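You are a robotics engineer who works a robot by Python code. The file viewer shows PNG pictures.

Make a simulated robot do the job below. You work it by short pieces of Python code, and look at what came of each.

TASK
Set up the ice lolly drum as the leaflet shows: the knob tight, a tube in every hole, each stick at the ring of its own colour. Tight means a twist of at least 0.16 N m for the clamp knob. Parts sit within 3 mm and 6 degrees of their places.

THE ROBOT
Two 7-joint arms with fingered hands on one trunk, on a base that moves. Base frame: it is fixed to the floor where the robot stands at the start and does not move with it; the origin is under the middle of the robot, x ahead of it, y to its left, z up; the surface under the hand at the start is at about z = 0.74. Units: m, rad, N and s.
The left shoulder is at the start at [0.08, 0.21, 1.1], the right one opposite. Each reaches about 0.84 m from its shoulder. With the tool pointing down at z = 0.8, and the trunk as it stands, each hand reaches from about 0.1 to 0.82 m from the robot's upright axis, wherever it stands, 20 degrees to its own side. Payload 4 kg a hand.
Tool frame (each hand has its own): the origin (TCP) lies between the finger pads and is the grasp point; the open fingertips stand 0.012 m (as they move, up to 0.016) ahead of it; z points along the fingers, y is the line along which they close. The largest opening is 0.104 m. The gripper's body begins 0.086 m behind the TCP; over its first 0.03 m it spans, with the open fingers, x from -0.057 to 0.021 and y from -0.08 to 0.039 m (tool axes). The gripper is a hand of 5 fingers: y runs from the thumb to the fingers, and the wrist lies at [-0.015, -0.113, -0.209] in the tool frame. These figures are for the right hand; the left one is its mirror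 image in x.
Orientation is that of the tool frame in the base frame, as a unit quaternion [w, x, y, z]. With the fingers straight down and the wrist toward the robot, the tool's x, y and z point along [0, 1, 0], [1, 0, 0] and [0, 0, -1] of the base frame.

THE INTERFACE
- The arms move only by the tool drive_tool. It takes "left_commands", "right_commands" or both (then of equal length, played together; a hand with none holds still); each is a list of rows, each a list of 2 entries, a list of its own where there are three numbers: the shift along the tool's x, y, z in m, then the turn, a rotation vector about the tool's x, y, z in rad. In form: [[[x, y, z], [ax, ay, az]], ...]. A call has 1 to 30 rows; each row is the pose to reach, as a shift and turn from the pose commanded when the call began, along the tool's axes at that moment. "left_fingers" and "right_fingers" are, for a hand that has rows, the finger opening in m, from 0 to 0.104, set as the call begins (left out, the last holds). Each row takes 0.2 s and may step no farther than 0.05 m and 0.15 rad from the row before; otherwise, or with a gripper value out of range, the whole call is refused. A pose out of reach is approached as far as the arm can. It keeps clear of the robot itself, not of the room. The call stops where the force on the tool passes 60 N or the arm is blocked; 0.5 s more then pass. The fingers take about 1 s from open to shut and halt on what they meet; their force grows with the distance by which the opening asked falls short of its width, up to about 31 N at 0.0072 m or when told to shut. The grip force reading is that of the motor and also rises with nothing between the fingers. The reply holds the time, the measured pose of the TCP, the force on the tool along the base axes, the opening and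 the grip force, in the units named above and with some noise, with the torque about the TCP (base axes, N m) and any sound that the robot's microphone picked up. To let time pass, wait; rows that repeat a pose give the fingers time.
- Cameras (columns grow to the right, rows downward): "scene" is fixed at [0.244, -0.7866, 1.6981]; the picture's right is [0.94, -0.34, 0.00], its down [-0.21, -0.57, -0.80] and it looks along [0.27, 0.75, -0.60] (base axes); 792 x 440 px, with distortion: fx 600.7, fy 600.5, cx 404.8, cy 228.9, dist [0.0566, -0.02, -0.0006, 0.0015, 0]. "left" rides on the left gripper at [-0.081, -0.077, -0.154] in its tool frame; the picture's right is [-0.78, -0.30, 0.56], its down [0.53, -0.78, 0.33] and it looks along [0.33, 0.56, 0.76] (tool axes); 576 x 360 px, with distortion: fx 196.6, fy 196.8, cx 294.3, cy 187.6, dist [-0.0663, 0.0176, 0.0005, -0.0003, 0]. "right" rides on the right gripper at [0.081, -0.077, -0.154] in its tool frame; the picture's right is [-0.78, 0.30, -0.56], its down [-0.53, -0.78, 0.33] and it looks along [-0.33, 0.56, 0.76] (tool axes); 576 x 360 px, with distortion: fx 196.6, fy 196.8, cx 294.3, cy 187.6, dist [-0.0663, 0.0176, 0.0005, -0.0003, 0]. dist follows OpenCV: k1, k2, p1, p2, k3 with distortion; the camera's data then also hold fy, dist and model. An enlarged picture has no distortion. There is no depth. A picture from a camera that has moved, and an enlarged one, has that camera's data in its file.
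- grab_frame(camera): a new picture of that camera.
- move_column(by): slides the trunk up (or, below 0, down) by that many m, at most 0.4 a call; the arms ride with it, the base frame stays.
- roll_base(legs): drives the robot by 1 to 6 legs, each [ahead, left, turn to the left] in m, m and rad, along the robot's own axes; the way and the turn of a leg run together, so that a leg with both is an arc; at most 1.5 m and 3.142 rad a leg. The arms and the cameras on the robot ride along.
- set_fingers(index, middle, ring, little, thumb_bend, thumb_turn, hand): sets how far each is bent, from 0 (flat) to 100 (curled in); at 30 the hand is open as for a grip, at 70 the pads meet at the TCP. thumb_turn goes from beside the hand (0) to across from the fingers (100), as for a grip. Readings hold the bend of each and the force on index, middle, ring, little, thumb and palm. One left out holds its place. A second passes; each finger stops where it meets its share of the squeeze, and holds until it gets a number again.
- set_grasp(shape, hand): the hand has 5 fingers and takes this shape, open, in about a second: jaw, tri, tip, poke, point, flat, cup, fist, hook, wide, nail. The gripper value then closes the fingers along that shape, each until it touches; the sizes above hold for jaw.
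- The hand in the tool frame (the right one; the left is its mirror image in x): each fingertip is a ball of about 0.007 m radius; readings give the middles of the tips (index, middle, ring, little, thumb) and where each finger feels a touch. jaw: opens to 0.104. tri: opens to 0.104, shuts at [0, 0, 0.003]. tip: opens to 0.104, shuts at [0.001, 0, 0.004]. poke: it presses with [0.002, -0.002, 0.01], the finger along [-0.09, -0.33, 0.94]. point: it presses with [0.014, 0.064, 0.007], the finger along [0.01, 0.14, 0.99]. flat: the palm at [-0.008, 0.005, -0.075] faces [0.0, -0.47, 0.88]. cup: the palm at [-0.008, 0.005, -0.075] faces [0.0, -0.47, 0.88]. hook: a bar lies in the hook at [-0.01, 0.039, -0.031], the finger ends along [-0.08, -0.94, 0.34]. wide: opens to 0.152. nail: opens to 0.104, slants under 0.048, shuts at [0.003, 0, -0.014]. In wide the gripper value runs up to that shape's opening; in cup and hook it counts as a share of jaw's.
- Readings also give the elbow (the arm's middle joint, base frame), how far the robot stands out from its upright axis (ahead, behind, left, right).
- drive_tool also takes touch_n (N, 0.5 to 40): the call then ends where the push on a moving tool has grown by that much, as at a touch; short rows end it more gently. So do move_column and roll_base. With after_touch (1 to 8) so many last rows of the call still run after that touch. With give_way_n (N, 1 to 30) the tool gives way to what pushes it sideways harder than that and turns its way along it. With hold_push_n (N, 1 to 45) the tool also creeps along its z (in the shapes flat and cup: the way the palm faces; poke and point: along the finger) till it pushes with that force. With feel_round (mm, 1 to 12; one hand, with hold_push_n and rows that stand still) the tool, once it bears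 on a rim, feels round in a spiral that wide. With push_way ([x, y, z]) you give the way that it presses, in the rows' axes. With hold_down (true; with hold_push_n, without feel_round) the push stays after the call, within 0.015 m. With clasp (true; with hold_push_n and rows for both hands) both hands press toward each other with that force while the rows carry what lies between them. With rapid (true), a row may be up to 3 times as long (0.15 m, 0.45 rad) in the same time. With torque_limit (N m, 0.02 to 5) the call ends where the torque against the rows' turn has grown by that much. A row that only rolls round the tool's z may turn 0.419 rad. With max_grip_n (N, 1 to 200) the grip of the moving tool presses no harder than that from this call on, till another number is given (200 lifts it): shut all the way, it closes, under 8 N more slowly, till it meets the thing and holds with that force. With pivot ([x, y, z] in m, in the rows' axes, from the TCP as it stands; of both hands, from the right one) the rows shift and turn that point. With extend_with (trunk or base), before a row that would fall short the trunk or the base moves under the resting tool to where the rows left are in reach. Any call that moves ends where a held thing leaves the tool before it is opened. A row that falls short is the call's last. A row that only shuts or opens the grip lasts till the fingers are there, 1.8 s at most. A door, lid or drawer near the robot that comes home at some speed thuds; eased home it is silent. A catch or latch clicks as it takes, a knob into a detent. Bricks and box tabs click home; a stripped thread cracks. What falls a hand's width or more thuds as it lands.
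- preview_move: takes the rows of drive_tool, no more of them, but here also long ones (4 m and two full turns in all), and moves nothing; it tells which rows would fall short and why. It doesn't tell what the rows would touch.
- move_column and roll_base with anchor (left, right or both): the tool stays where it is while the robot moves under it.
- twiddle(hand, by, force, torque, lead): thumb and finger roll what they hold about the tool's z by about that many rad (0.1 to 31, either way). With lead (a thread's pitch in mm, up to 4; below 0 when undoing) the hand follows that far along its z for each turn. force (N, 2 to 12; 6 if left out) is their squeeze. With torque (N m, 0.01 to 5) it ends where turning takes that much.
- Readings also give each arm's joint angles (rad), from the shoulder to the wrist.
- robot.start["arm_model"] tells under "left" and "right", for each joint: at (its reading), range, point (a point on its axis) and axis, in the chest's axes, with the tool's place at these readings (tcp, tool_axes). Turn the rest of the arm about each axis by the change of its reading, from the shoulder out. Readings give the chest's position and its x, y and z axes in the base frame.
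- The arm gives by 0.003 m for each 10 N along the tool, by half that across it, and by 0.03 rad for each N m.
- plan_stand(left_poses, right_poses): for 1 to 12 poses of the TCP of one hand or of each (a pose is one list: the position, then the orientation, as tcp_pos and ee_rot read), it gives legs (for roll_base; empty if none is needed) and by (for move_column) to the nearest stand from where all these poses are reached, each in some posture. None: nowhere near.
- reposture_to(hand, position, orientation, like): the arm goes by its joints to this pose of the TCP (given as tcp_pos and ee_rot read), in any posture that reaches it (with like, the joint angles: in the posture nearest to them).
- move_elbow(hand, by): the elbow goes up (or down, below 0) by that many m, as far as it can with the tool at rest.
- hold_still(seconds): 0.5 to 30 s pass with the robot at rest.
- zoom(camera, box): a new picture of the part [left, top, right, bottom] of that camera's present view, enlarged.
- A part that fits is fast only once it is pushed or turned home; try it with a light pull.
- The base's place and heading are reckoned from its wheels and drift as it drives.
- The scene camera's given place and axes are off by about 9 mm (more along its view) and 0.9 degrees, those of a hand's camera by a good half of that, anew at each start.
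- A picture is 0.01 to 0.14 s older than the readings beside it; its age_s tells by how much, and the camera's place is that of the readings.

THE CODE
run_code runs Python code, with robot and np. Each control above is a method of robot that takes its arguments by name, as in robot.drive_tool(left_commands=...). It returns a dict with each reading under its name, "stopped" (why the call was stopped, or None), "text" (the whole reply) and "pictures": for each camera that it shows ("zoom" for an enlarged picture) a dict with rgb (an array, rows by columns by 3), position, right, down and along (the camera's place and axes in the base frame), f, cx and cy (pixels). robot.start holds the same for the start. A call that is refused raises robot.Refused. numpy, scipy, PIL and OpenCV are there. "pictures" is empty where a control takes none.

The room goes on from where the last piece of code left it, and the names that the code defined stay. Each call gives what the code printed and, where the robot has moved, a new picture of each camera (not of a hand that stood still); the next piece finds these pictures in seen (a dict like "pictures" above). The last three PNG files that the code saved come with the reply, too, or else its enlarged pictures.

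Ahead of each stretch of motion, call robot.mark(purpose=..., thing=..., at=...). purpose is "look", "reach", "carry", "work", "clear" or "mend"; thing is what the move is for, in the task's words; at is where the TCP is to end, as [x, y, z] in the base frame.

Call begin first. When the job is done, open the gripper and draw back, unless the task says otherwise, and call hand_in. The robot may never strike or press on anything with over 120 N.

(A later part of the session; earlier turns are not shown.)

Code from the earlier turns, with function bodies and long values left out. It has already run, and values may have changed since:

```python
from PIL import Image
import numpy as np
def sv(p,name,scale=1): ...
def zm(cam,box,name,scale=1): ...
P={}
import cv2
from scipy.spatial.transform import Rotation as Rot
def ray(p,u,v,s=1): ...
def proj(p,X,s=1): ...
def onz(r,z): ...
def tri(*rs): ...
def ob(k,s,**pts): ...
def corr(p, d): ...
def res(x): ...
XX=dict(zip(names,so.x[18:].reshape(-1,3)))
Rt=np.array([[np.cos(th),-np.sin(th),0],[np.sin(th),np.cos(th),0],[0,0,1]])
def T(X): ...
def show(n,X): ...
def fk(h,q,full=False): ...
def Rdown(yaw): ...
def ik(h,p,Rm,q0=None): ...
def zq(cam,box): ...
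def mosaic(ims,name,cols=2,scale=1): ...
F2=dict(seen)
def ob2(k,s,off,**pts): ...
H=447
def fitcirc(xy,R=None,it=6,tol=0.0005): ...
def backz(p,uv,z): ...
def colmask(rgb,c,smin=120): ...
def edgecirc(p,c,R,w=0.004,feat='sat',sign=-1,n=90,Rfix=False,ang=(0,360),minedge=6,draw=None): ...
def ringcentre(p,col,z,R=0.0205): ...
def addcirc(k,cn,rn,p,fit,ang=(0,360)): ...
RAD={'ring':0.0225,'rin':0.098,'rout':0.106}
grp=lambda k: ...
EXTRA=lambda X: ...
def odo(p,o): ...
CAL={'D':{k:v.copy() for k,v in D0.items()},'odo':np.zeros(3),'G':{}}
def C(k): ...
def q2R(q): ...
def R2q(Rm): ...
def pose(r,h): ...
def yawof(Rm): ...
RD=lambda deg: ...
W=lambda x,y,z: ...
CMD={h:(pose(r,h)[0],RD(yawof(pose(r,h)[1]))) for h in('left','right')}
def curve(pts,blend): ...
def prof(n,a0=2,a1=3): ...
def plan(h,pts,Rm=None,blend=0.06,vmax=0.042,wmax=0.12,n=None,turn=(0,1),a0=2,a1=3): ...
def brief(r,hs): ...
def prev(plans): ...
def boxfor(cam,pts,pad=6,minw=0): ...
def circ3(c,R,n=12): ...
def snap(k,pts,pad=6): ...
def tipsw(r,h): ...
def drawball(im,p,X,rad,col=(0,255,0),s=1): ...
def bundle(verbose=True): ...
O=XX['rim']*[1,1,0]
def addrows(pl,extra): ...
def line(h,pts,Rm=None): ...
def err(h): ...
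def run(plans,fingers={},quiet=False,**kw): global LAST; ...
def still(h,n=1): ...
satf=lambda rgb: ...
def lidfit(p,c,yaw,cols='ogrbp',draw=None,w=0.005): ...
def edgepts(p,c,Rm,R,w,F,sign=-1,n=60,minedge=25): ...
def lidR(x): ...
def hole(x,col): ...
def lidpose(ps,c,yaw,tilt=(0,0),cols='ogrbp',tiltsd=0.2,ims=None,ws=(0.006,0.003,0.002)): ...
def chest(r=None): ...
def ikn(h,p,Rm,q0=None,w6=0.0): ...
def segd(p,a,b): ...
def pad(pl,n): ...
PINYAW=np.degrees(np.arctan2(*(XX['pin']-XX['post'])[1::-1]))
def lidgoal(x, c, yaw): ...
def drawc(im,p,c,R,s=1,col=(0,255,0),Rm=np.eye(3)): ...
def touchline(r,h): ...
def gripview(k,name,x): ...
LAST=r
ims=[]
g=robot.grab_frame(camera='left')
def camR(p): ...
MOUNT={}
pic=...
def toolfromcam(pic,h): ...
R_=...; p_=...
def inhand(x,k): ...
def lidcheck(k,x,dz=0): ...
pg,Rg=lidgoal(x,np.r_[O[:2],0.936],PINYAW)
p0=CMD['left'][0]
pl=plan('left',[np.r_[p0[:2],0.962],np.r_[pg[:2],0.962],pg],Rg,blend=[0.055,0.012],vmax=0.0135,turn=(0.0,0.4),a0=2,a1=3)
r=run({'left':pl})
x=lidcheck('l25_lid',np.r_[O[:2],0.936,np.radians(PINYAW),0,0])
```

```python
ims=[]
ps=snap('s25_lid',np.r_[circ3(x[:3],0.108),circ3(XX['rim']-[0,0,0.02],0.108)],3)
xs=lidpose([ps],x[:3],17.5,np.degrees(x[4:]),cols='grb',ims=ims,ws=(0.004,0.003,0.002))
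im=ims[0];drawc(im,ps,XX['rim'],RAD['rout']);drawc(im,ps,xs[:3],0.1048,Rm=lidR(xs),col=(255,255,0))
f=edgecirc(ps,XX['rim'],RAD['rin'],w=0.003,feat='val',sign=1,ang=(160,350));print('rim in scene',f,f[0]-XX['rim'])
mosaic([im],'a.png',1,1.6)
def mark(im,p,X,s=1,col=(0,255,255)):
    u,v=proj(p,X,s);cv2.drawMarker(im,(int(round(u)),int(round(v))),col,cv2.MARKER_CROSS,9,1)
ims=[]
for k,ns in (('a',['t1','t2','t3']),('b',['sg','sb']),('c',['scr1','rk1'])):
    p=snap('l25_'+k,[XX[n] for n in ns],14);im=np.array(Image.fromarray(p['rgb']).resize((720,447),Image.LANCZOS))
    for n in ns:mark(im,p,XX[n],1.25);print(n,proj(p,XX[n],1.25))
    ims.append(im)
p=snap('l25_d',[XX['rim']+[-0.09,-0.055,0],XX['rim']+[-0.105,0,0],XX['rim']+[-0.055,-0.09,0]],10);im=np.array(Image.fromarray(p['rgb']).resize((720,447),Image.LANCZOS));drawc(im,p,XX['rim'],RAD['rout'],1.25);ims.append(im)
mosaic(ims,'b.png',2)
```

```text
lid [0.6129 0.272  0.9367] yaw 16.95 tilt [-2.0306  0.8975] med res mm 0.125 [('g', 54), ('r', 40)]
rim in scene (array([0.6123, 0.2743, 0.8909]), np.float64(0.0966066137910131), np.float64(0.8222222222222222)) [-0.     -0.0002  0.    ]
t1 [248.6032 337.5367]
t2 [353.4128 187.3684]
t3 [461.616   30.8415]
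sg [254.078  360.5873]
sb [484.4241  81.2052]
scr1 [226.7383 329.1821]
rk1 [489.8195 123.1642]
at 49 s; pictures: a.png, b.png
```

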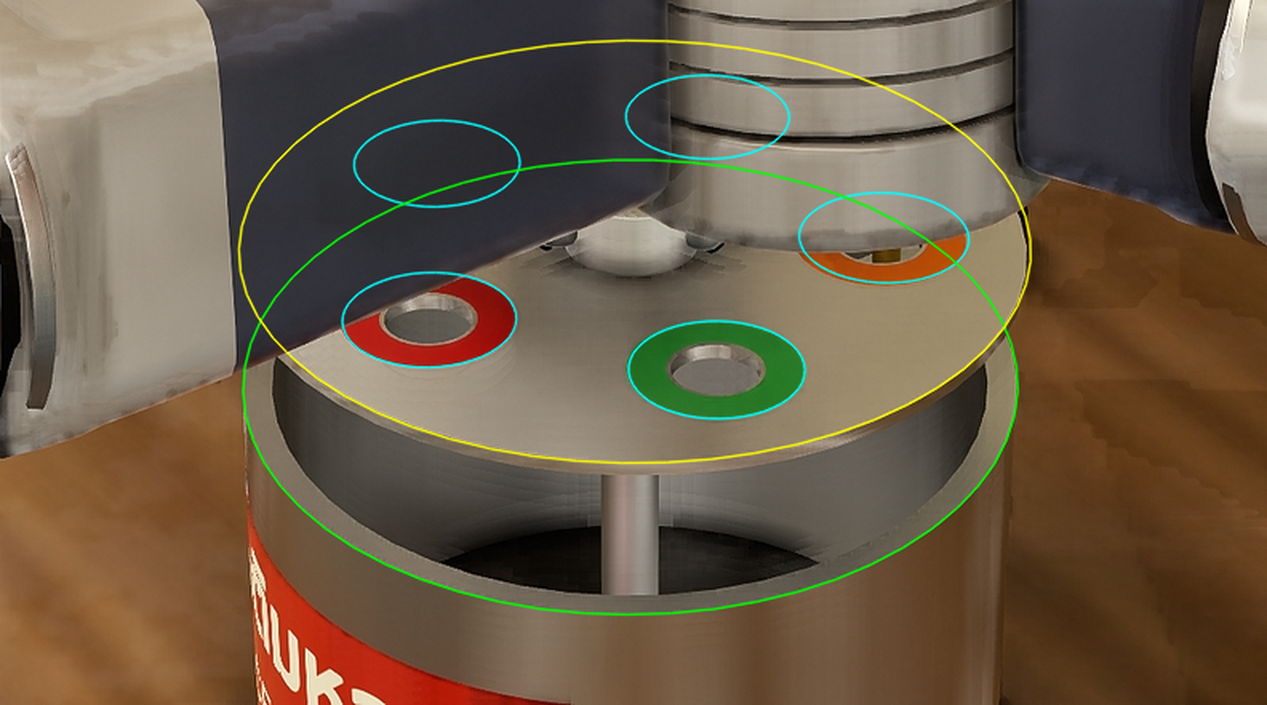

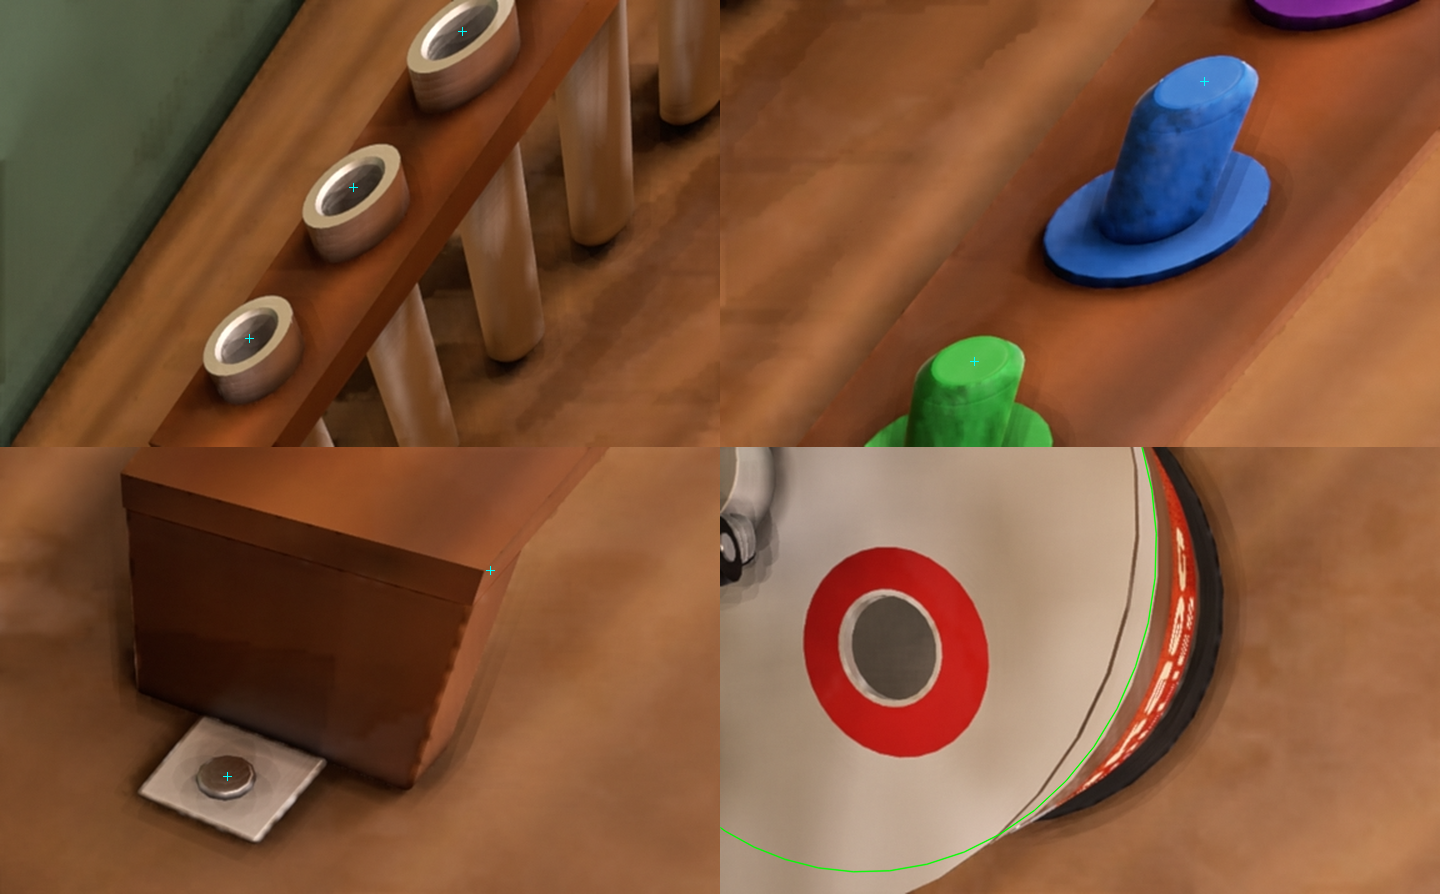

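```python
p0,R0=CMD['left'];dR=Rot.from_rotvec([0,0,np.radians(-1.4)]).as_matrix()
p1=p0+[0.0002,0.0015,0]
pl=plan('left',[p1-[0,0,0.008],p1-[0,0,0.046]],dR@R0,blend=0.004,vmax=0.005,turn=(0,0.25),a0=0,a1=1)
robot.mark(purpose='carry',thing='lid',at=[float(O[0]),float(O[1]),0.909])
r=run({'left':pl},touch_n=5);touchline(r,'left')
dz=pose(r,'left')[0][2]-0.9492
x=lidcheck('l26_lid',np.r_[O[:2],0.936+dz,np.radians(16),0,0])
ims=[];ps=snap('s26_lid',np.r_[circ3(x[:3],0.108),circ3(XX['rim']-[0,0,0.02],0.108)],3)
xs=lidpose([ps],x[:3],16,np.degrees(x[4:]),cols='grbo',ims=ims,ws=(0.004,0.003,0.002));mosaic(ims,'a.png',1,1.6)
```

```text
t 52.0 stopped stopped in row 10 (left hand): the force on the tool changed by as much as was asked; the commanded pose now lies on the row's line, as far along as the tool got
left [0.6134 0.2732 0.9077] yaw -8.17 z [ 0.041   0.0594 -0.9974] err [0. 0. 0.] F [-0.4, -2.1, -3.7] M [0.01, -0.05, -0.01] w 0.0198 g 11.5 ff [4.2, 7.8, 0.1, 0.0, 11.8, 0.0]
  > left joints allow a turn about the tool's z of: [3.316, -1.047]
  > stopped in row 10 (left hand): the force on the tool changed by as much as was asked; the commanded pose now lies on the row's line, as far along as the tool got
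left_bend: [63.0, 62.0, 100.0, 100.0, 60.0, 100.0]
left_fingertips: [[-0.0096, 0.0156, 0.0056], [0.009, 0.0178, 0.0038], [0.0263, -0.0038, -0.0666], [0.0358, -0.0054, -0.0706], [0.0009, -0.021, 0.0029]]
left_touch: [[-0.0088, 0.0133, 0.0055], [0.0053, 0.016, 0.012], -, -, [0.0012, -0.0186, 0.0027]]
lid [0.6127 0.2764 0.8945] yaw 15.92 tilt [-0.2847  0.3454] med res mm 0.152 [('o', 23), ('g', 43), ('r', 60), ('b', 54)]
in hand [ 0.0006 -0.0008  0.0143] normal (tool) deg [4.0994 2.0664] yaw rel 23.82
lid [0.6116 0.273  0.8969] yaw 16.06 tilt [0.1783 0.3253] med res mm 0.231 [('g', 60), ('r', 60), ('o', 60)]
at 52 s; pictures: scene, left, a.png
```

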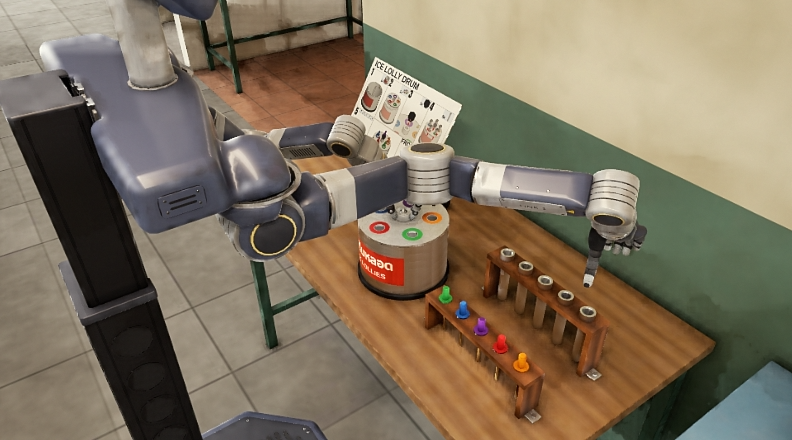

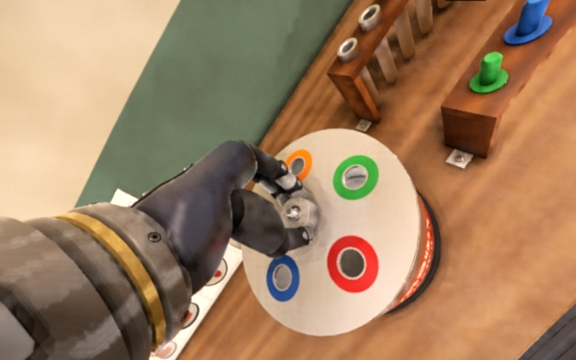

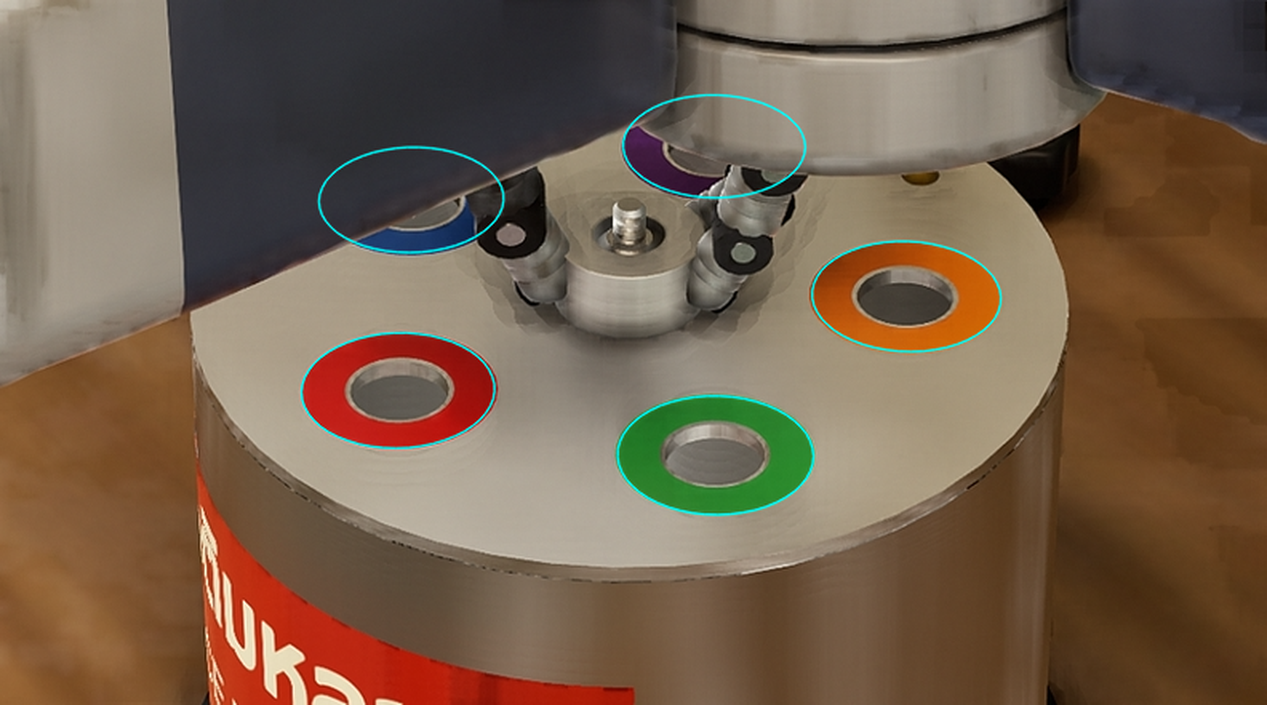

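```python
kz=XX['knob'][2]
pts=np.array([onz(ray(C('s_knob'),u,v,1.6),kz-0.001) for u,v in [(575,238),(700,228),(790,295),(735,360),(612,362),(524,310)]])
c=pts.mean(0);print(c,XX['knob']);d=pts-c;print(np.hypot(d[:,0],d[:,1]),np.degrees(np.arctan2(d[:,1],d[:,0])))
# leaflet right edge: bottom and top corners
Sx=corr(robot.start['pictures']['scene'],CAL['D']['s'])
b=tri(ray(C('r2_knob'),126,722-H,1.25),ray(C('l2_knob'),1047-720,836-H,1.25));show('leaf bottom',b[0]);print(b[1])
Rf=corr(F2['right'],CAL['D']['r']);Lf=corr(F2['left'],CAL['D']['l'])
t=tri(ray(Rf,205,28),ray(Lf,305,75),ray(Sx,463,104));show('leaf top',t[0]);print(t[1])
im=np.array(Image.fromarray(P['s_knob']['rgb']).resize((1267,705),Image.LANCZOS));p=C('s_knob')
for dz,R_ in((0,0.0168),(-0.016,0.0168),(-0.0254,0.009)):drawc(im,p,XX['knob']+[0,0,dz],R_,1.6)
Image.fromarray(im).save('a.png')
ims=[]
for k in('r3_post','r2_knob','l2_knob'):
    p=C(k);u,v=proj(p,XX['knob']-[0,0,0.01]);im=Image.fromarray(p['rgb']).crop((int(u-70),int(v-70),int(u+70),int(v+70))).resize((480,480),Image.LANCZOS).point(lambda a:min(255,int(255*(a/255)**0.55)));ims.append(im)
mosaic(ims,'b.png',3)
```

```text
[0.8049 0.4873 0.7649] [0.8048 0.4878 0.7659]
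[0.0183 0.0188 0.0185 0.0181 0.0169 0.0185] [ 105.3201   48.5606  -17.1345  -75.8268 -133.2932  168.9689]
leaf bottom [0.7365 0.5224 0.7415] table frame [0.1877 0.2041 0.7415]
[0.0002 0.0002]
leaf top [0.8834 0.5649 1.0049] table frame [0.3407 0.2044 1.0049]
[0.0019 0.0014 0.0005]
at 52 s; pictures: a.png, b.png
```

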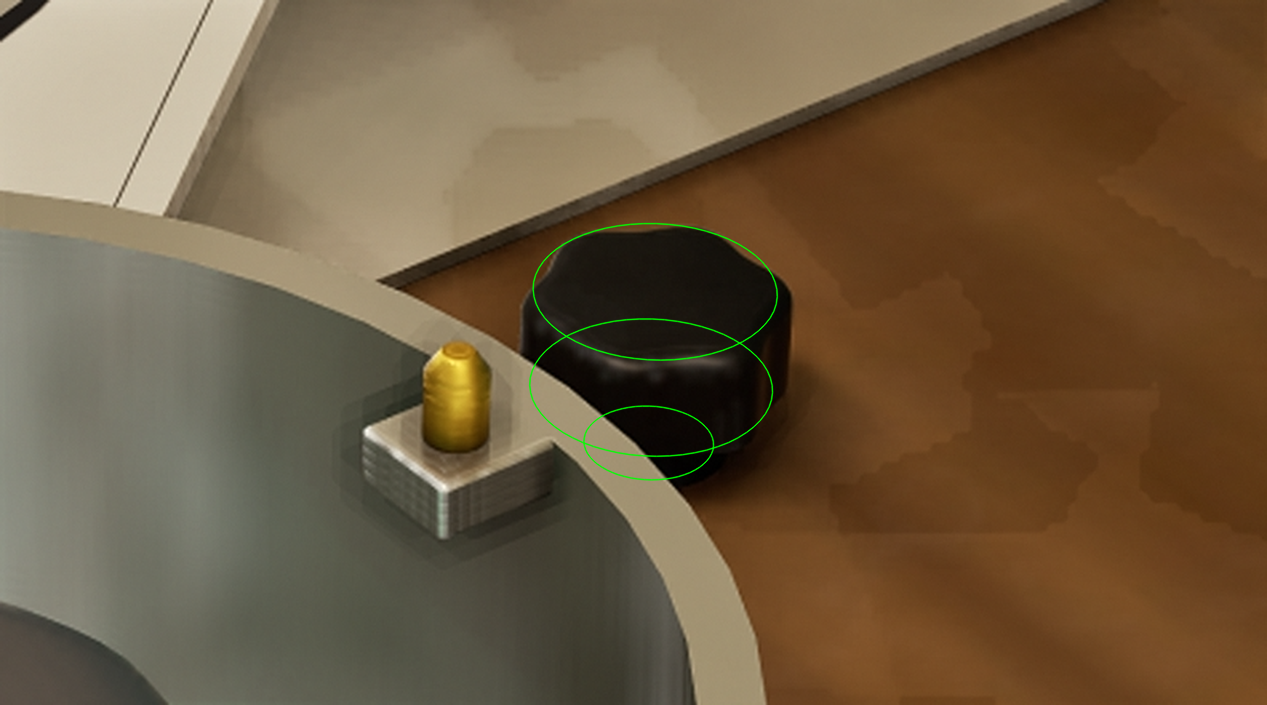

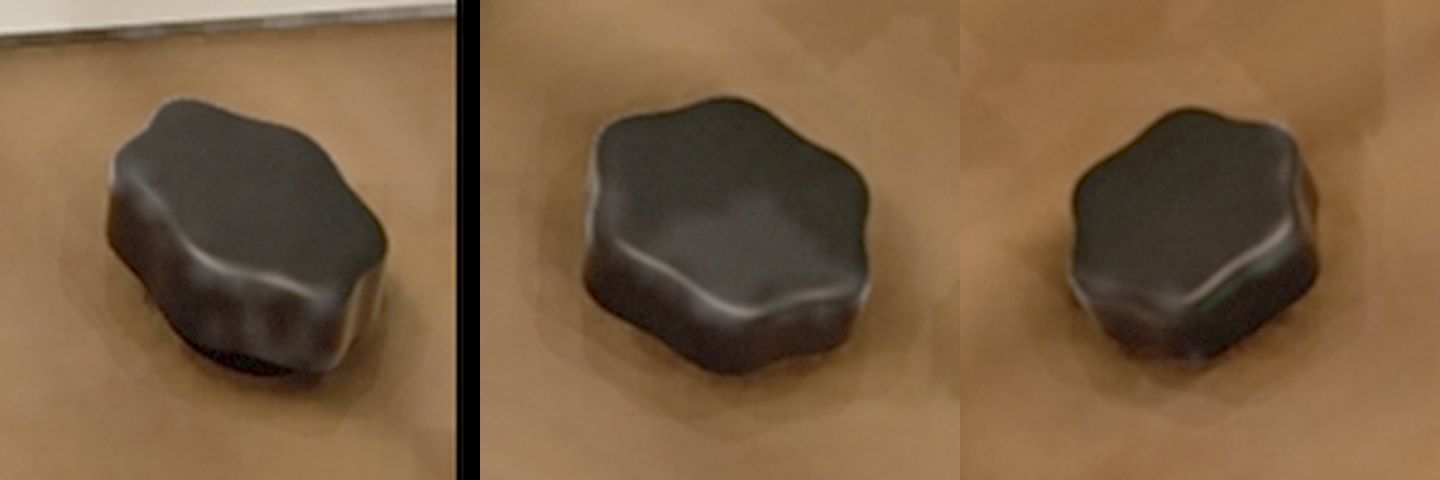

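```python
def capsule(a,b,r,n=6):return [(np.array(a)+(np.array(b)-np.array(a))*t,r) for t in np.linspace(0,1,n)]
HANDL=capsule((0.045,0.026,-0.078),(0.040,-0.045,-0.118),0.0135)+capsule((0.046,0.026,-0.076),(0.043,0.024,-0.042),0.009)+capsule((0.043,0.024,-0.042),(0.039,0,-0.042),0.008)+capsule((0.039,0,-0.042),(0.036,-0.008,-0.06),0.007)\
 +capsule((0.028,0.032,-0.072),(0.027,0.03,-0.033),0.009)+capsule((0.0,-0.035,0.003),(0,-0.055,-0.09),0.014)+capsule((0.015,-0.06,-0.135),(0.015,-0.113,-0.209),0.042)+capsule((0,0.035,0.003),(-0.005,0.05,-0.04),0.009)
def leafdist(X):
    t=T(X);d=np.array([0.153,0.2634]);L=np.linalg.norm(d);d/=L;v=np.array([t[0]-0.1877,t[2]-0.7415])
    s=np.clip(v@d,0,L);return np.hypot(np.linalg.norm(v-s*d),max(0,0.204-t[1]))
K=XX['knob'].copy()
for roll in(0,8,15):
    for yw in(0,-15,-30,-45,-60,-75,-90):
        Rm=RD(16+yw)@Rot.from_rotvec([0,np.radians(roll),0]).as_matrix();p=np.r_[K[:2],0.762]
        ds=[leafdist(p+Rm@a)-r for a,r in HANDL];cam=T(p+Rm@MOUNT['left'][0])
        q,e,w_,er=ikn('left',p,Rm)
        print(roll,yw,'clear %.3f'%min(ds),HANDL[int(np.argmin(ds))][0],'cam',cam,'r %.3f'%np.hypot(*cam[:2]),'ik %.3f'%er,np.round(q,2))
```

```text
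0 0 clear -0.004 [ 0.044   0.0118 -0.086 ] cam [0.167  0.0708 0.9156] r 0.181 ik 0.000 [ 0.05  1.11 -0.98  0.21  0.77 -0.59  0.22]
0 -15 clear -0.004 [ 0.043  -0.0024 -0.094 ] cam [0.1486 0.0935 0.9156] r 0.176 ik 0.001 [ 0.03  1.15 -0.73  0.06  1.   -0.58 -0.44]
0 -30 clear -0.003 [ 0.042  -0.0166 -0.102 ] cam [0.1368 0.1201 0.9156] r 0.182 ik 0.011 [ 0.07  1.16 -0.61  0.03  1.13 -0.67 -0.89]
0 -45 clear -0.003 [ 0.041  -0.0308 -0.11  ] cam [0.1322 0.1489 0.9156] r 0.199 ik 0.026 [ 0.1   1.17 -0.57  0.03  1.21 -0.8  -1.22]
0 -60 clear -0.009 [ 0.041  -0.0308 -0.11  ] cam [0.1352 0.1779 0.9156] r 0.223 ik 0.042 [ 0.11  1.18 -0.56  0.03  1.26 -0.93 -1.47]
0 -75 clear -0.012 [ 0.015 -0.06  -0.135] cam [0.1456 0.2052 0.9156] r 0.252 ik 0.058 [ 0.12  1.2  -0.58  0.03  1.28 -1.06 -1.68]
0 -90 clear -0.025 [ 0.015 -0.06  -0.135] cam [0.1627 0.2288 0.9156] r 0.281 ik 0.075 [ 0.12  1.21 -0.62  0.03  1.28 -1.18 -1.88]
8 0 clear 0.007 [ 0.044   0.0118 -0.086 ] cam [0.167  0.0502 0.9028] r 0.174 ik 0.000 [-0.01  1.13 -1.07  0.17  0.64 -0.62  0.37]
8 -15 clear 0.010 [ 0.043  -0.0024 -0.094 ] cam [0.1433 0.0736 0.9028] r 0.161 ik 0.000 [ 0.05  1.11 -0.96  0.2   0.83 -0.57 -0.15]
8 -30 clear 0.012 [ 0.043  -0.0024 -0.094 ] cam [0.1265 0.1023 0.9028] r 0.163 ik 0.001 [ 0.03  1.15 -0.69  0.05  1.05 -0.59 -0.81]
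8 -45 clear 0.009 [ 0.042  -0.0166 -0.102 ] cam [0.1176 0.1343 0.9028] r 0.179 ik 0.011 [ 0.07  1.16 -0.58  0.03  1.17 -0.71 -1.23]
8 -60 clear 0.003 [ 0.     -0.043  -0.0342] cam [0.1174 0.1676 0.9028] r 0.205 ik 0.026 [ 0.1   1.17 -0.55  0.03  1.23 -0.84 -1.53]
8 -75 clear -0.004 [ 0.     -0.047  -0.0528] cam [0.1257 0.1998 0.9028] r 0.236 ik 0.042 [ 0.11  1.18 -0.55  0.03  1.27 -0.98 -1.77]
8 -90 clear -0.009 [ 0.015 -0.06  -0.135] cam [0.1421 0.2288 0.9028] r 0.269 ik 0.059 [ 0.12  1.2  -0.58  0.03  1.28 -1.11 -1.98]
15 0 clear 0.018 [ 0.044   0.0118 -0.086 ] cam [0.167  0.0338 0.8893] r 0.170 ik 0.001 [-0.1   1.15 -1.14  0.08  0.56 -0.63  0.45]
15 -15 clear 0.022 [ 0.044   0.0118 -0.086 ] cam [0.1391 0.0577 0.8893] r 0.151 ik 0.000 [ 0.04  1.1  -1.1   0.26  0.68 -0.58  0.07]
15 -30 clear 0.022 [ 0.     -0.039  -0.0156] cam [0.1183 0.0881 0.8893] r 0.147 ik 0.000 [ 0.09  1.08 -0.94  0.26  0.92 -0.56 -0.52]
15 -45 clear 0.014 [ 0.     -0.039  -0.0156] cam [0.106  0.1227 0.8893] r 0.162 ik 0.001 [ 0.06  1.13 -0.64  0.08  1.12 -0.62 -1.2 ]
15 -60 clear 0.006 [ 0.     -0.043  -0.0342] cam [0.1032 0.1594 0.8893] r 0.190 ik 0.012 [ 0.08  1.16 -0.53  0.03  1.22 -0.76 -1.6 ]
15 -75 clear -0.000 [ 0.     -0.043  -0.0342] cam [0.1099 0.1956 0.8893] r 0.224 ik 0.028 [ 0.11  1.17 -0.52  0.03  1.27 -0.91 -1.86]
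15 -90 clear -0.009 [ 0.     -0.047  -0.0528] cam [0.1258 0.2288 0.8893] r 0.261 ik 0.045 [ 0.12  1.18 -0.54  0.03  1.29 -1.05 -2.08]
at 52 s; pictures: none, as the robot has not moved
```

```python
CMD['left']=pose(LAST,'left')
RK=RD(16)@Rot.from_rotvec([0,np.radians(12),0]).as_matrix()
p0=CMD['left'][0]
hov=np.r_[K[:2],0.762]-RK[:,2]*0.05
pl=plan('left',[p0+[0,0,0.075],np.r_[hov[:2]-Rt[:2,0]*0.01-Rt[:2,1]*0.01,0.985],hov],RK,blend=[0.04,0.10],turn=(0.1,0.7))
print(len(pl[0]));prev({'left':pl})
pl2=plan('left',[p0+[0,0,0.075],np.r_[hov[:2],0.985],hov,np.r_[K[:2],0.762]],RK,blend=[0.04,0.10,0.01],turn=(0.1,0.7));prev({'left':pl2})
p0,R0=CMD['left']
for sh,rv in pl[0]:
    p=p0+R0@np.array(sh);Rm=R0@Rot.from_rotvec(rv).as_matrix()
    print(T(p),'leaf %.3f'%min(leafdist(p+Rm@a)-r_ for a,r_ in HANDL),'cam',T(p+Rm@MOUNT['left'][0]))
```

```text
14
every row is in reach
left fingertips at the last pose, as now bent (base frame): [[0.823, 0.475, 0.803], [0.821, 0.493, 0.808], [0.799, 0.489, 0.88], [0.795, 0.497, 0.887], [0.786, 0.475, 0.807]]
every row is in reach
left fingertips at the last pose, as now bent (base frame): [[0.82, 0.485, 0.754], [0.818, 0.503, 0.759], [0.796, 0.499, 0.831], [0.792, 0.507, 0.838], [0.783, 0.485, 0.758]]
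[ 0.0007 -0.0015  0.9213] leaf 0.292 cam [-0.1109 -0.0511  1.0667]
[ 0.0009 -0.0014  0.9484] leaf 0.303 cam [-0.1107 -0.0509  1.0939]
[0.0196 0.0092 0.9801] leaf 0.298 cam [-0.0892 -0.0487  1.1245]
[0.0547 0.0293 0.9832] leaf 0.263 cam [-0.0503 -0.0383  1.1264]
[0.0901 0.0495 0.9836] leaf 0.228 cam [-0.0104 -0.0275  1.1252]
[0.1254 0.0697 0.9839] leaf 0.192 cam [ 0.03   -0.0164  1.1238]
[0.1608 0.0898 0.9835] leaf 0.155 cam [ 0.0709 -0.0049  1.1214]
[0.1949 0.1095 0.9739] leaf 0.115 cam [0.1111 0.0065 1.1097]
[0.2219 0.1256 0.9489] leaf 0.080 cam [0.1447 0.0147 1.0823]
[0.2362 0.1347 0.9121] leaf 0.051 cam [0.1594 0.0234 1.0455]
[0.2404 0.138  0.8718] leaf 0.032 cam [0.1635 0.0268 1.0051]
[0.2421 0.1398 0.8414] leaf 0.023 cam [0.1653 0.0285 0.9747]
[0.2433 0.141  0.8211] leaf 0.021 cam [0.1664 0.0297 0.9544]
[0.2439 0.1415 0.8109] leaf 0.022 cam [0.167  0.0303 0.9442]
at 52 s; pictures: scene
```

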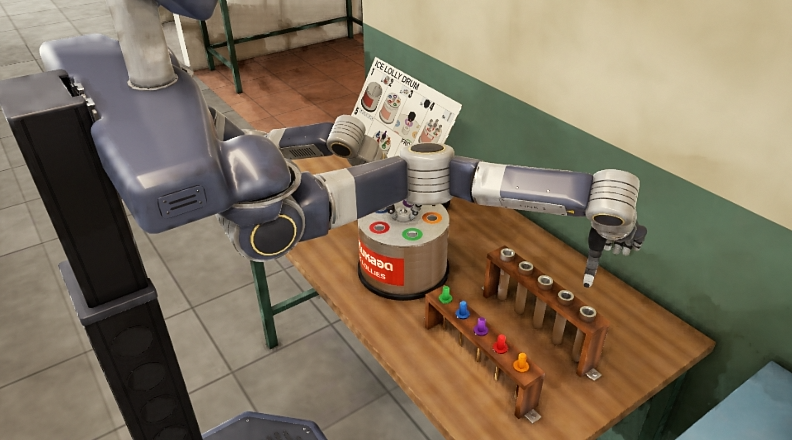

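```python
robot.mark(purpose='clear',thing='lid',at=[float(a) for a in CMD['left'][0]+[0,0,0.02]])
r=run({'left':still('left')},{'left':0.056},max_grip_n=200)
robot.mark(purpose='reach',thing='knob',at=[float(a) for a in hov])
pl=plan('left',[p0+[0,0,0.075],np.r_[hov[:2]-Rt[:2,0]*0.01-Rt[:2,1]*0.01,0.985],hov],RK,blend=[0.04,0.10],turn=(0.1,0.7),vmax=0.038,a1=4)
r=run({'left':pl});print(r['left_joint angles'],r['chest position'])
r=robot.set_grasp(shape='tip',hand='left');LAST=r;brief(r,['left']);touchline(r,'left')
p=snap('l27_knob',circ3(K-[0,0,0.01],0.03));im=np.array(Image.fromarray(p['rgb']).resize((1152,716),Image.LANCZOS).point(lambda a:min(255,int(255*(a/255)**0.6))))
drawc(im,p,K,0.0175,2);mark(im,p,K,2);Image.fromarray(im).save('a.png')
```

```text
t 53.5 stopped None
left [0.6119 0.2749 0.9077] yaw -8.01 z [ 0.0381  0.0597 -0.9975] err [-0.0015  0.0017  0.    ] F [0.1, -0.8, 0.6] M [-0.02, 0.0, 0.02] w 0.0563 g 0.1 ff [0.1, 0.1, 0.0, 0.0, 0.1, 0.1]
  > left joints allow a turn about the tool's z of: [3.316, -1.047]
t 57.1 stopped None
left [0.8055 0.4789 0.8076] yaw 16.12 z [-0.0606  0.1974 -0.9785] err [-0.0022  0.0011 -0.0033] F [-0.6, -0.2, -0.4] M [-0.01, -0.02, -0.01] w 0.0563 g 0.1 ff [0.1, 0.1, 0.0, 0.0, 0.0, 0.0]
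  > left joints allow a turn about the tool's z of: [0.524, -0.524]
[0.065, 1.124, -1.03, 0.449, 0.426, -0.86, 0.478] [0.1443, 0.1215, 1.2031]
t 58.0 stopped None
left [0.8056 0.4789 0.808 ] yaw 16.12 z [-0.0606  0.1974 -0.9785] err [-0.0021  0.0011 -0.0029] F [0.5, -0.1, 0.1] M [0.03, 0.01, -0.02] w 0.1039 g 0.1 ff [0.1, 0.0, 0.1, 0.0, 0.0, 0.0]
left_bend: [30.0, 92.0, 95.0, 96.0, 33.0, 97.0]
left_fingertips: [[-0.0013, 0.0591, 0.0017], [0.0087, -0.0037, -0.0446], [0.0254, -0.0068, -0.0564], [0.0357, -0.0082, -0.062], [-0.0001, -0.0589, 0.0017]]
at 58 s; pictures: scene, left, a.png
```

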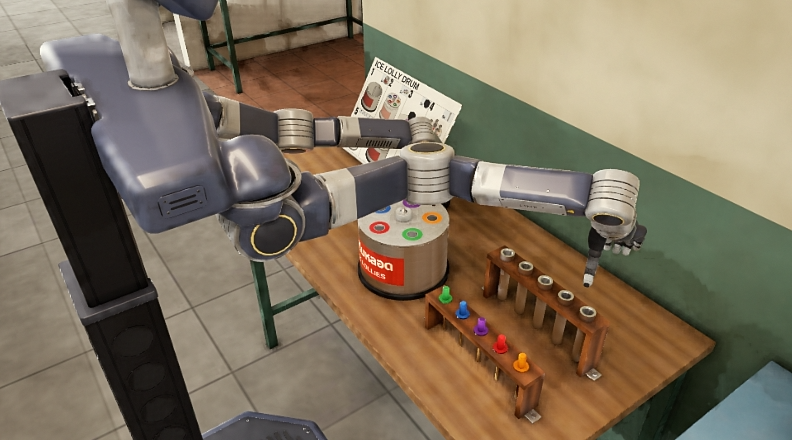

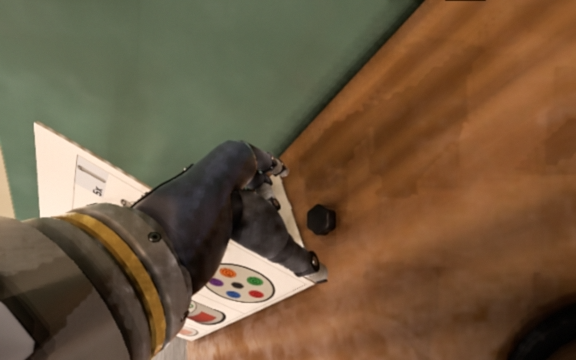

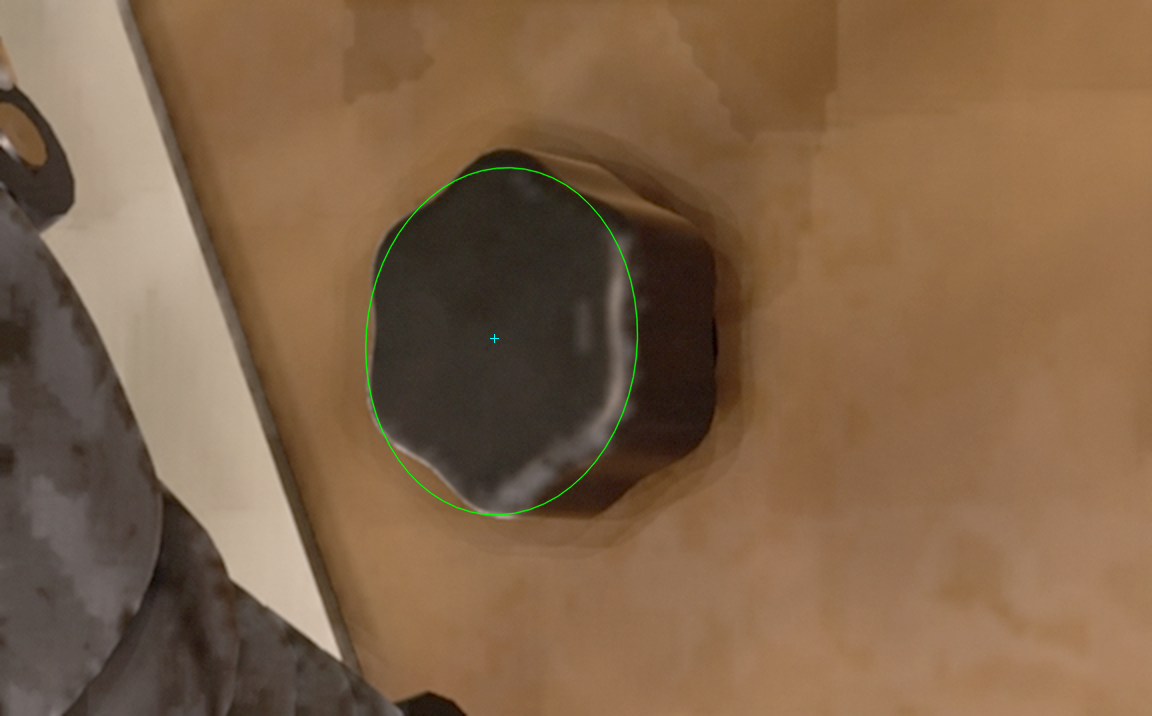

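```python
def hpose(k,h):
    # mean of the reading and the camera's own pose
    a,Ra=pose(LAST,h);b,Rb=toolfromcam(P[k],h);return (a+b)/2,Ra
Kn=onz(ray(C('l27_knob'),497,333,2),K[2]);print(Kn,toolfromcam(P['l27_knob'],'left')[0])
# knob relative to the hand as the camera sees it
pc,Rc=toolfromcam(P['l27_knob'],'left')
tg=np.r_[Kn[:2],0.7625]-RK[:,2]*0.0+np.r_[-RK[:2,2]*0.0035,0]+RK[:,0]*0.0007
robot.mark(purpose='reach',thing='knob',at=[float(a) for a in tg])
r=run({'left':plan('left',[CMD['left'][0]+(tg-pc)],vmax=0.014,a0=2,a1=2)},{'left':0.05});touchline(r,'left')
def knobview(k,name,c,tips=True,R_=0.0175,rad=0.035):
    p=snap(k,circ3(c-[0,0,0.008],rad));im=np.array(Image.fromarray(p['rgb']).resize((1152,716),Image.LANCZOS).point(lambda a:min(255,int(255*(a/255)**0.6))))
    drawc(im,p,c,R_,2);mark(im,p,c,2)
    pc,Rc=toolfromcam(P[k],'left');tp=pc+np.array(LAST['left_fingertips'])@Rc.T
    for i in(0,4):drawball(im,p,tp[i],0.007,s=2,col=(255,255,0))
    Image.fromarray(im).save(name);print('tcp by cam',pc,'tips',tp[[0,4]])
    return p
p=knobview('l28_knob','a.png',Kn)
```

```text
[0.8052 0.4873 0.7659] [0.8057 0.4787 0.809 ]
t 60.3 stopped None
left [0.806  0.4865 0.7634] yaw 16.13 z [-0.0622  0.1985 -0.9781] err [-0.0012  0.0002 -0.0012] F [-0.1, 0.3, -0.2] M [0.01, 0.0, -0.02] w 0.0493 g 0.1 ff [0.0, 0.1, 0.0, 0.0, 0.0, 0.0]
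  > left joints allow a turn about the tool's z of: [0.175, -0.175]
left_bend: [50.0, 93.0, 95.0, 96.0, 52.0, 100.0]
left_fingertips: [[0.0005, 0.0321, 0.0041], [0.0091, -0.0035, -0.047], [0.0254, -0.0068, -0.0564], [0.0357, -0.0082, -0.062], [0.0007, -0.0337, 0.0028]]
tcp by cam [0.8049 0.4874 0.7658] tips [[0.8353 0.4977 0.7617]
 [0.7722 0.4792 0.7633]]
at 60 s; pictures: scene, left, a.png
```

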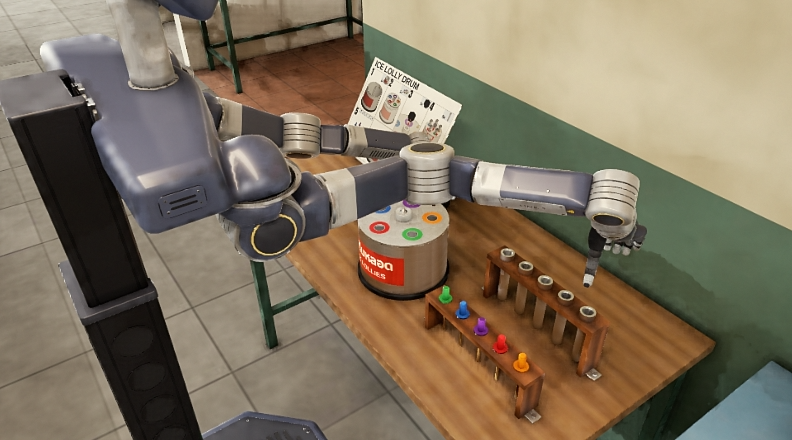

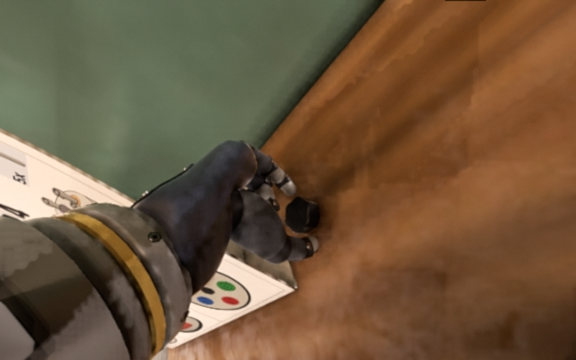

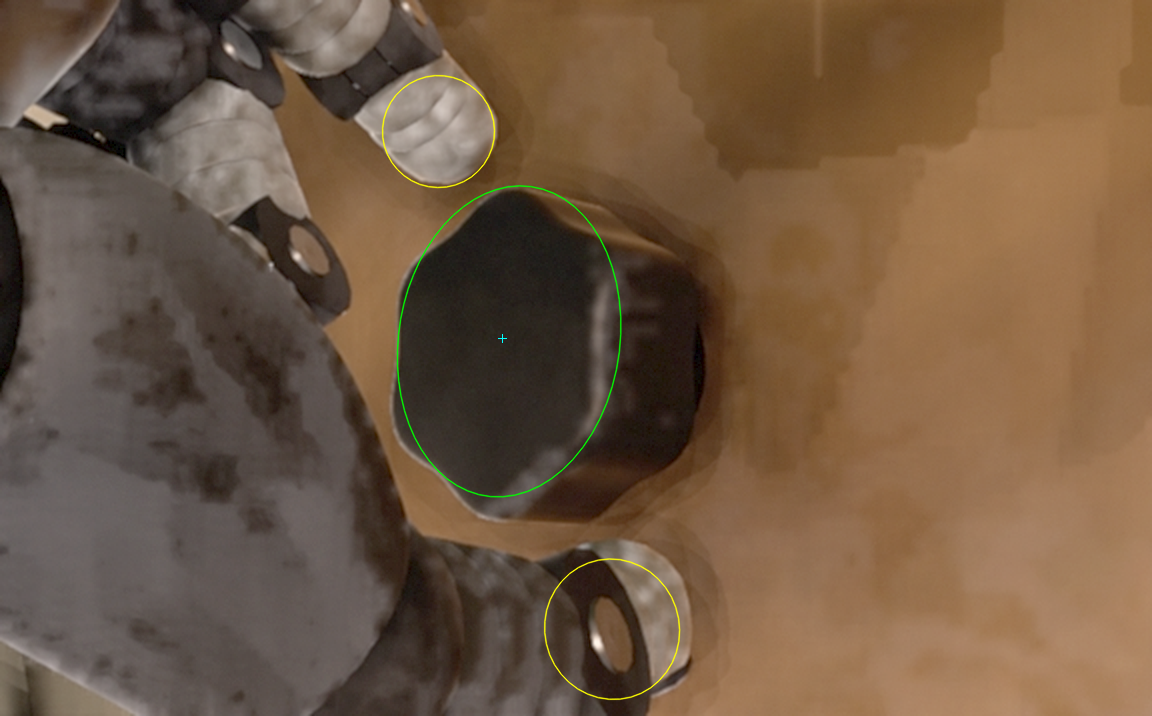

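```python
p0=CMD['left'][0]
r=run({'left':line('left',[p0+[0,0,-0.002]-Rt[:,1]*0.0004]*4)},{'left':0.0},max_grip_n=5);touchline(r,'left')
p=knobview('l29_knob','a.png',Kn)
```

```text
t 61.5 stopped None
left [0.8066 0.4867 0.7612] yaw 16.13 z [-0.0622  0.1985 -0.9781] err [-0.0007  0.0008 -0.0014] F [0.7, -0.1, -0.4] M [-0.01, 0.02, -0.04] w 0.0319 g 5.0 ff [4.8, 0.0, 0.0, 0.1, 4.7, 0.0]
  > left joints allow a turn about the tool's z of: [0.175, -0.175]
left_bend: [57.0, 95.0, 97.0, 98.0, 58.0, 100.0]
left_fingertips: [[0.0002, 0.0237, 0.0044], [0.0086, -0.0044, -0.0505], [0.0245, -0.0071, -0.0571], [0.0365, -0.0087, -0.065], [0.0005, -0.0244, 0.0021]]
left_touch: [[0.0003, 0.0182, 0.0038], -, -, -, [0.0004, -0.0186, 0.0035]]
tcp by cam [0.8054 0.4888 0.7623] tips [[0.8279 0.4964 0.7579]
 [0.7817 0.4829 0.7605]]
at 61 s; pictures: scene, left, a.png
```

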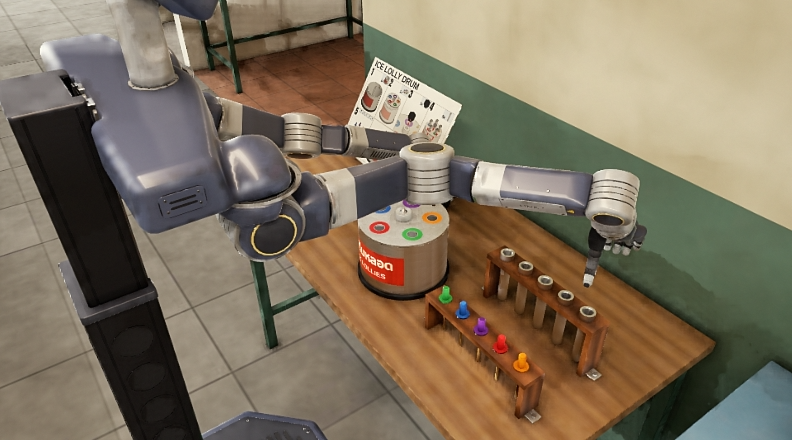

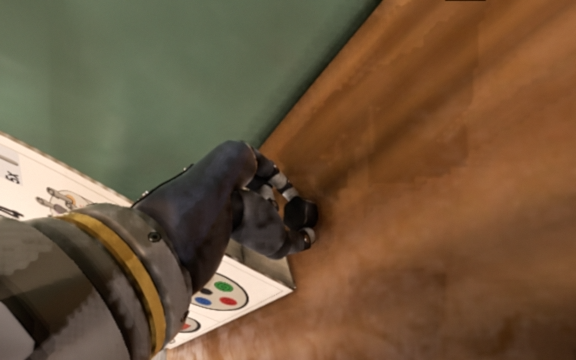

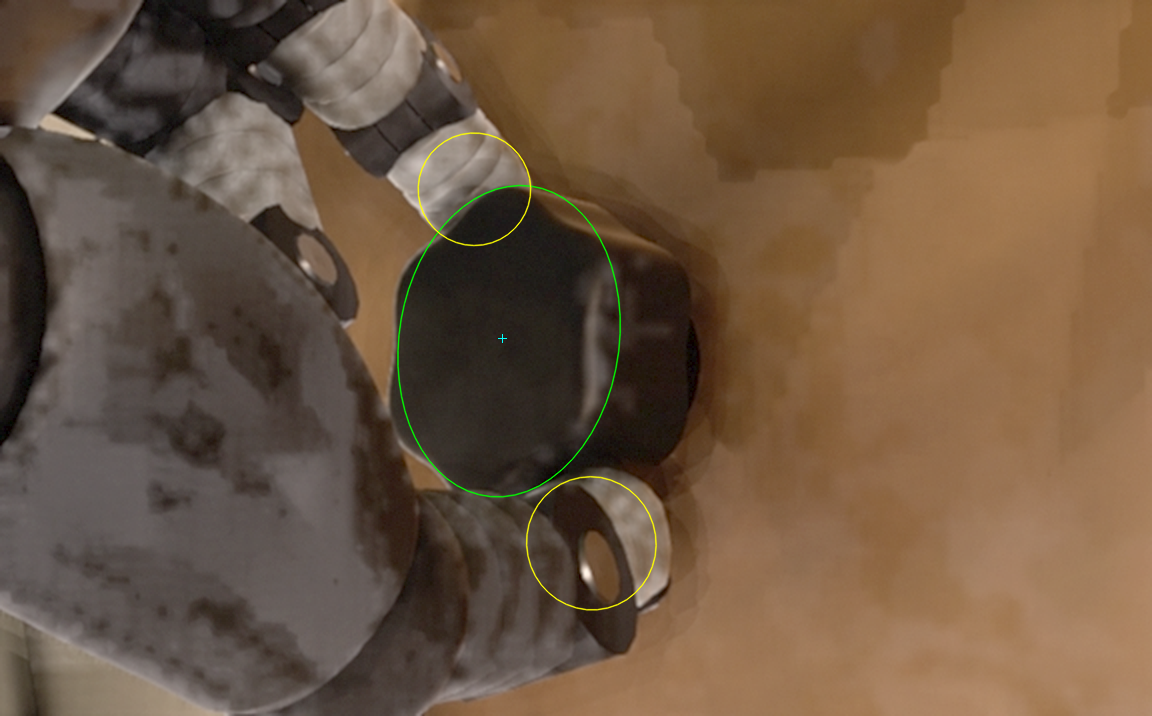

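```python
Rz=lambda d:Rot.from_rotvec([0,0,np.radians(d)]).as_matrix()
pc,Rc=toolfromcam(P['l29_knob'],'left')
ktop=onz(ray(C('l29_knob'),493,349,2),0.7655);print('knob top',ktop,'in hand',Rc.T@(ktop-pc),'axis in hand',Rc.T@[0,0,-1])
KIN=Rc.T@(ktop-pc);KAX=Rc.T@np.array([0,0,1.])
p0,R0=CMD['left'];R1=Rz(14)@R0
ST=XX['post'].copy()
goal=ST+[0,0,0.0254+0.009]-R1@KIN
robot.mark(purpose='carry',thing='knob',at=[float(a) for a in goal])
pl=plan('left',[p0-R0[:,2]*0.06,np.r_[(p0-R0[:,2]*0.09)[:2],0.985],np.r_[goal[:2],0.985],goal],R1,blend=[0.02,0.09,0.03],vmax=0.03,turn=(0.35,0.9),a0=3,a1=5)
print(len(pl[0]));prev({'left':pl})
r=run({'left':pl});touchline(r,'left');print(r['left_elbow'],r['right_elbow'])
kc=ST+[0,0,0.0344]
p=knobview('l30_knob','a.png',kc,rad=0.045)
ps=snap('s30_knob',[ST-[0,0,0.03],ST+[0,0,0.05]],6);im=np.array(Image.fromarray(ps['rgb']).resize((1267,705),Image.LANCZOS).point(lambda a:min(255,int(255*(a/255)**0.7))))
mark(im,ps,ST,1.6);Image.fromarray(im).save('b.png')
```

```text
knob top [0.8045 0.4892 0.7655] in hand [ 0.0013 -0.0008 -0.003 ] axis in hand [-0.2069  0.0063  0.9784]
21
every row is in reach
left fingertips at the last pose, as now bent (base frame): [[0.632, 0.287, 0.948], [0.611, 0.271, 1.003], [0.601, 0.282, 1.014], [0.595, 0.29, 1.023], [0.591, 0.263, 0.949]]
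t 66.8 stopped None
left [0.6129 0.2756 0.9532] yaw 30.03 z [-0.1078  0.1794 -0.9779] err [-0.0004  0.0014  0.0003] F [0.3, -0.2, -0.4] M [-0.01, -0.01, -0.02] w 0.0298 g 4.9 ff [5.4, 0.0, 0.0, 0.1, 5.5, 0.0]
  > left joints allow a turn about the tool's z of: [2.967, -1.571]
left_bend: [57.0, 100.0, 100.0, 100.0, 59.0, 100.0]
left_fingertips: [[0.0002, 0.0237, 0.0044], [0.0082, -0.003, -0.0569], [0.0249, -0.0049, -0.0639], [0.0361, -0.0055, -0.0694], [0.0002, -0.0236, 0.0037]]
left_touch: [[-0.0001, 0.0178, 0.0038], -, -, -, [-0.0005, -0.0191, 0.0041]]
[0.4056, 0.4525, 1.0699] [0.5598, 0.0235, 1.1664]
tcp by cam [0.6132 0.2738 0.9518] tips [[0.6331 0.2866 0.9475]
 [0.5923 0.2628 0.9483]]
at 67 s; pictures: scene, left, a.png, b.png
```

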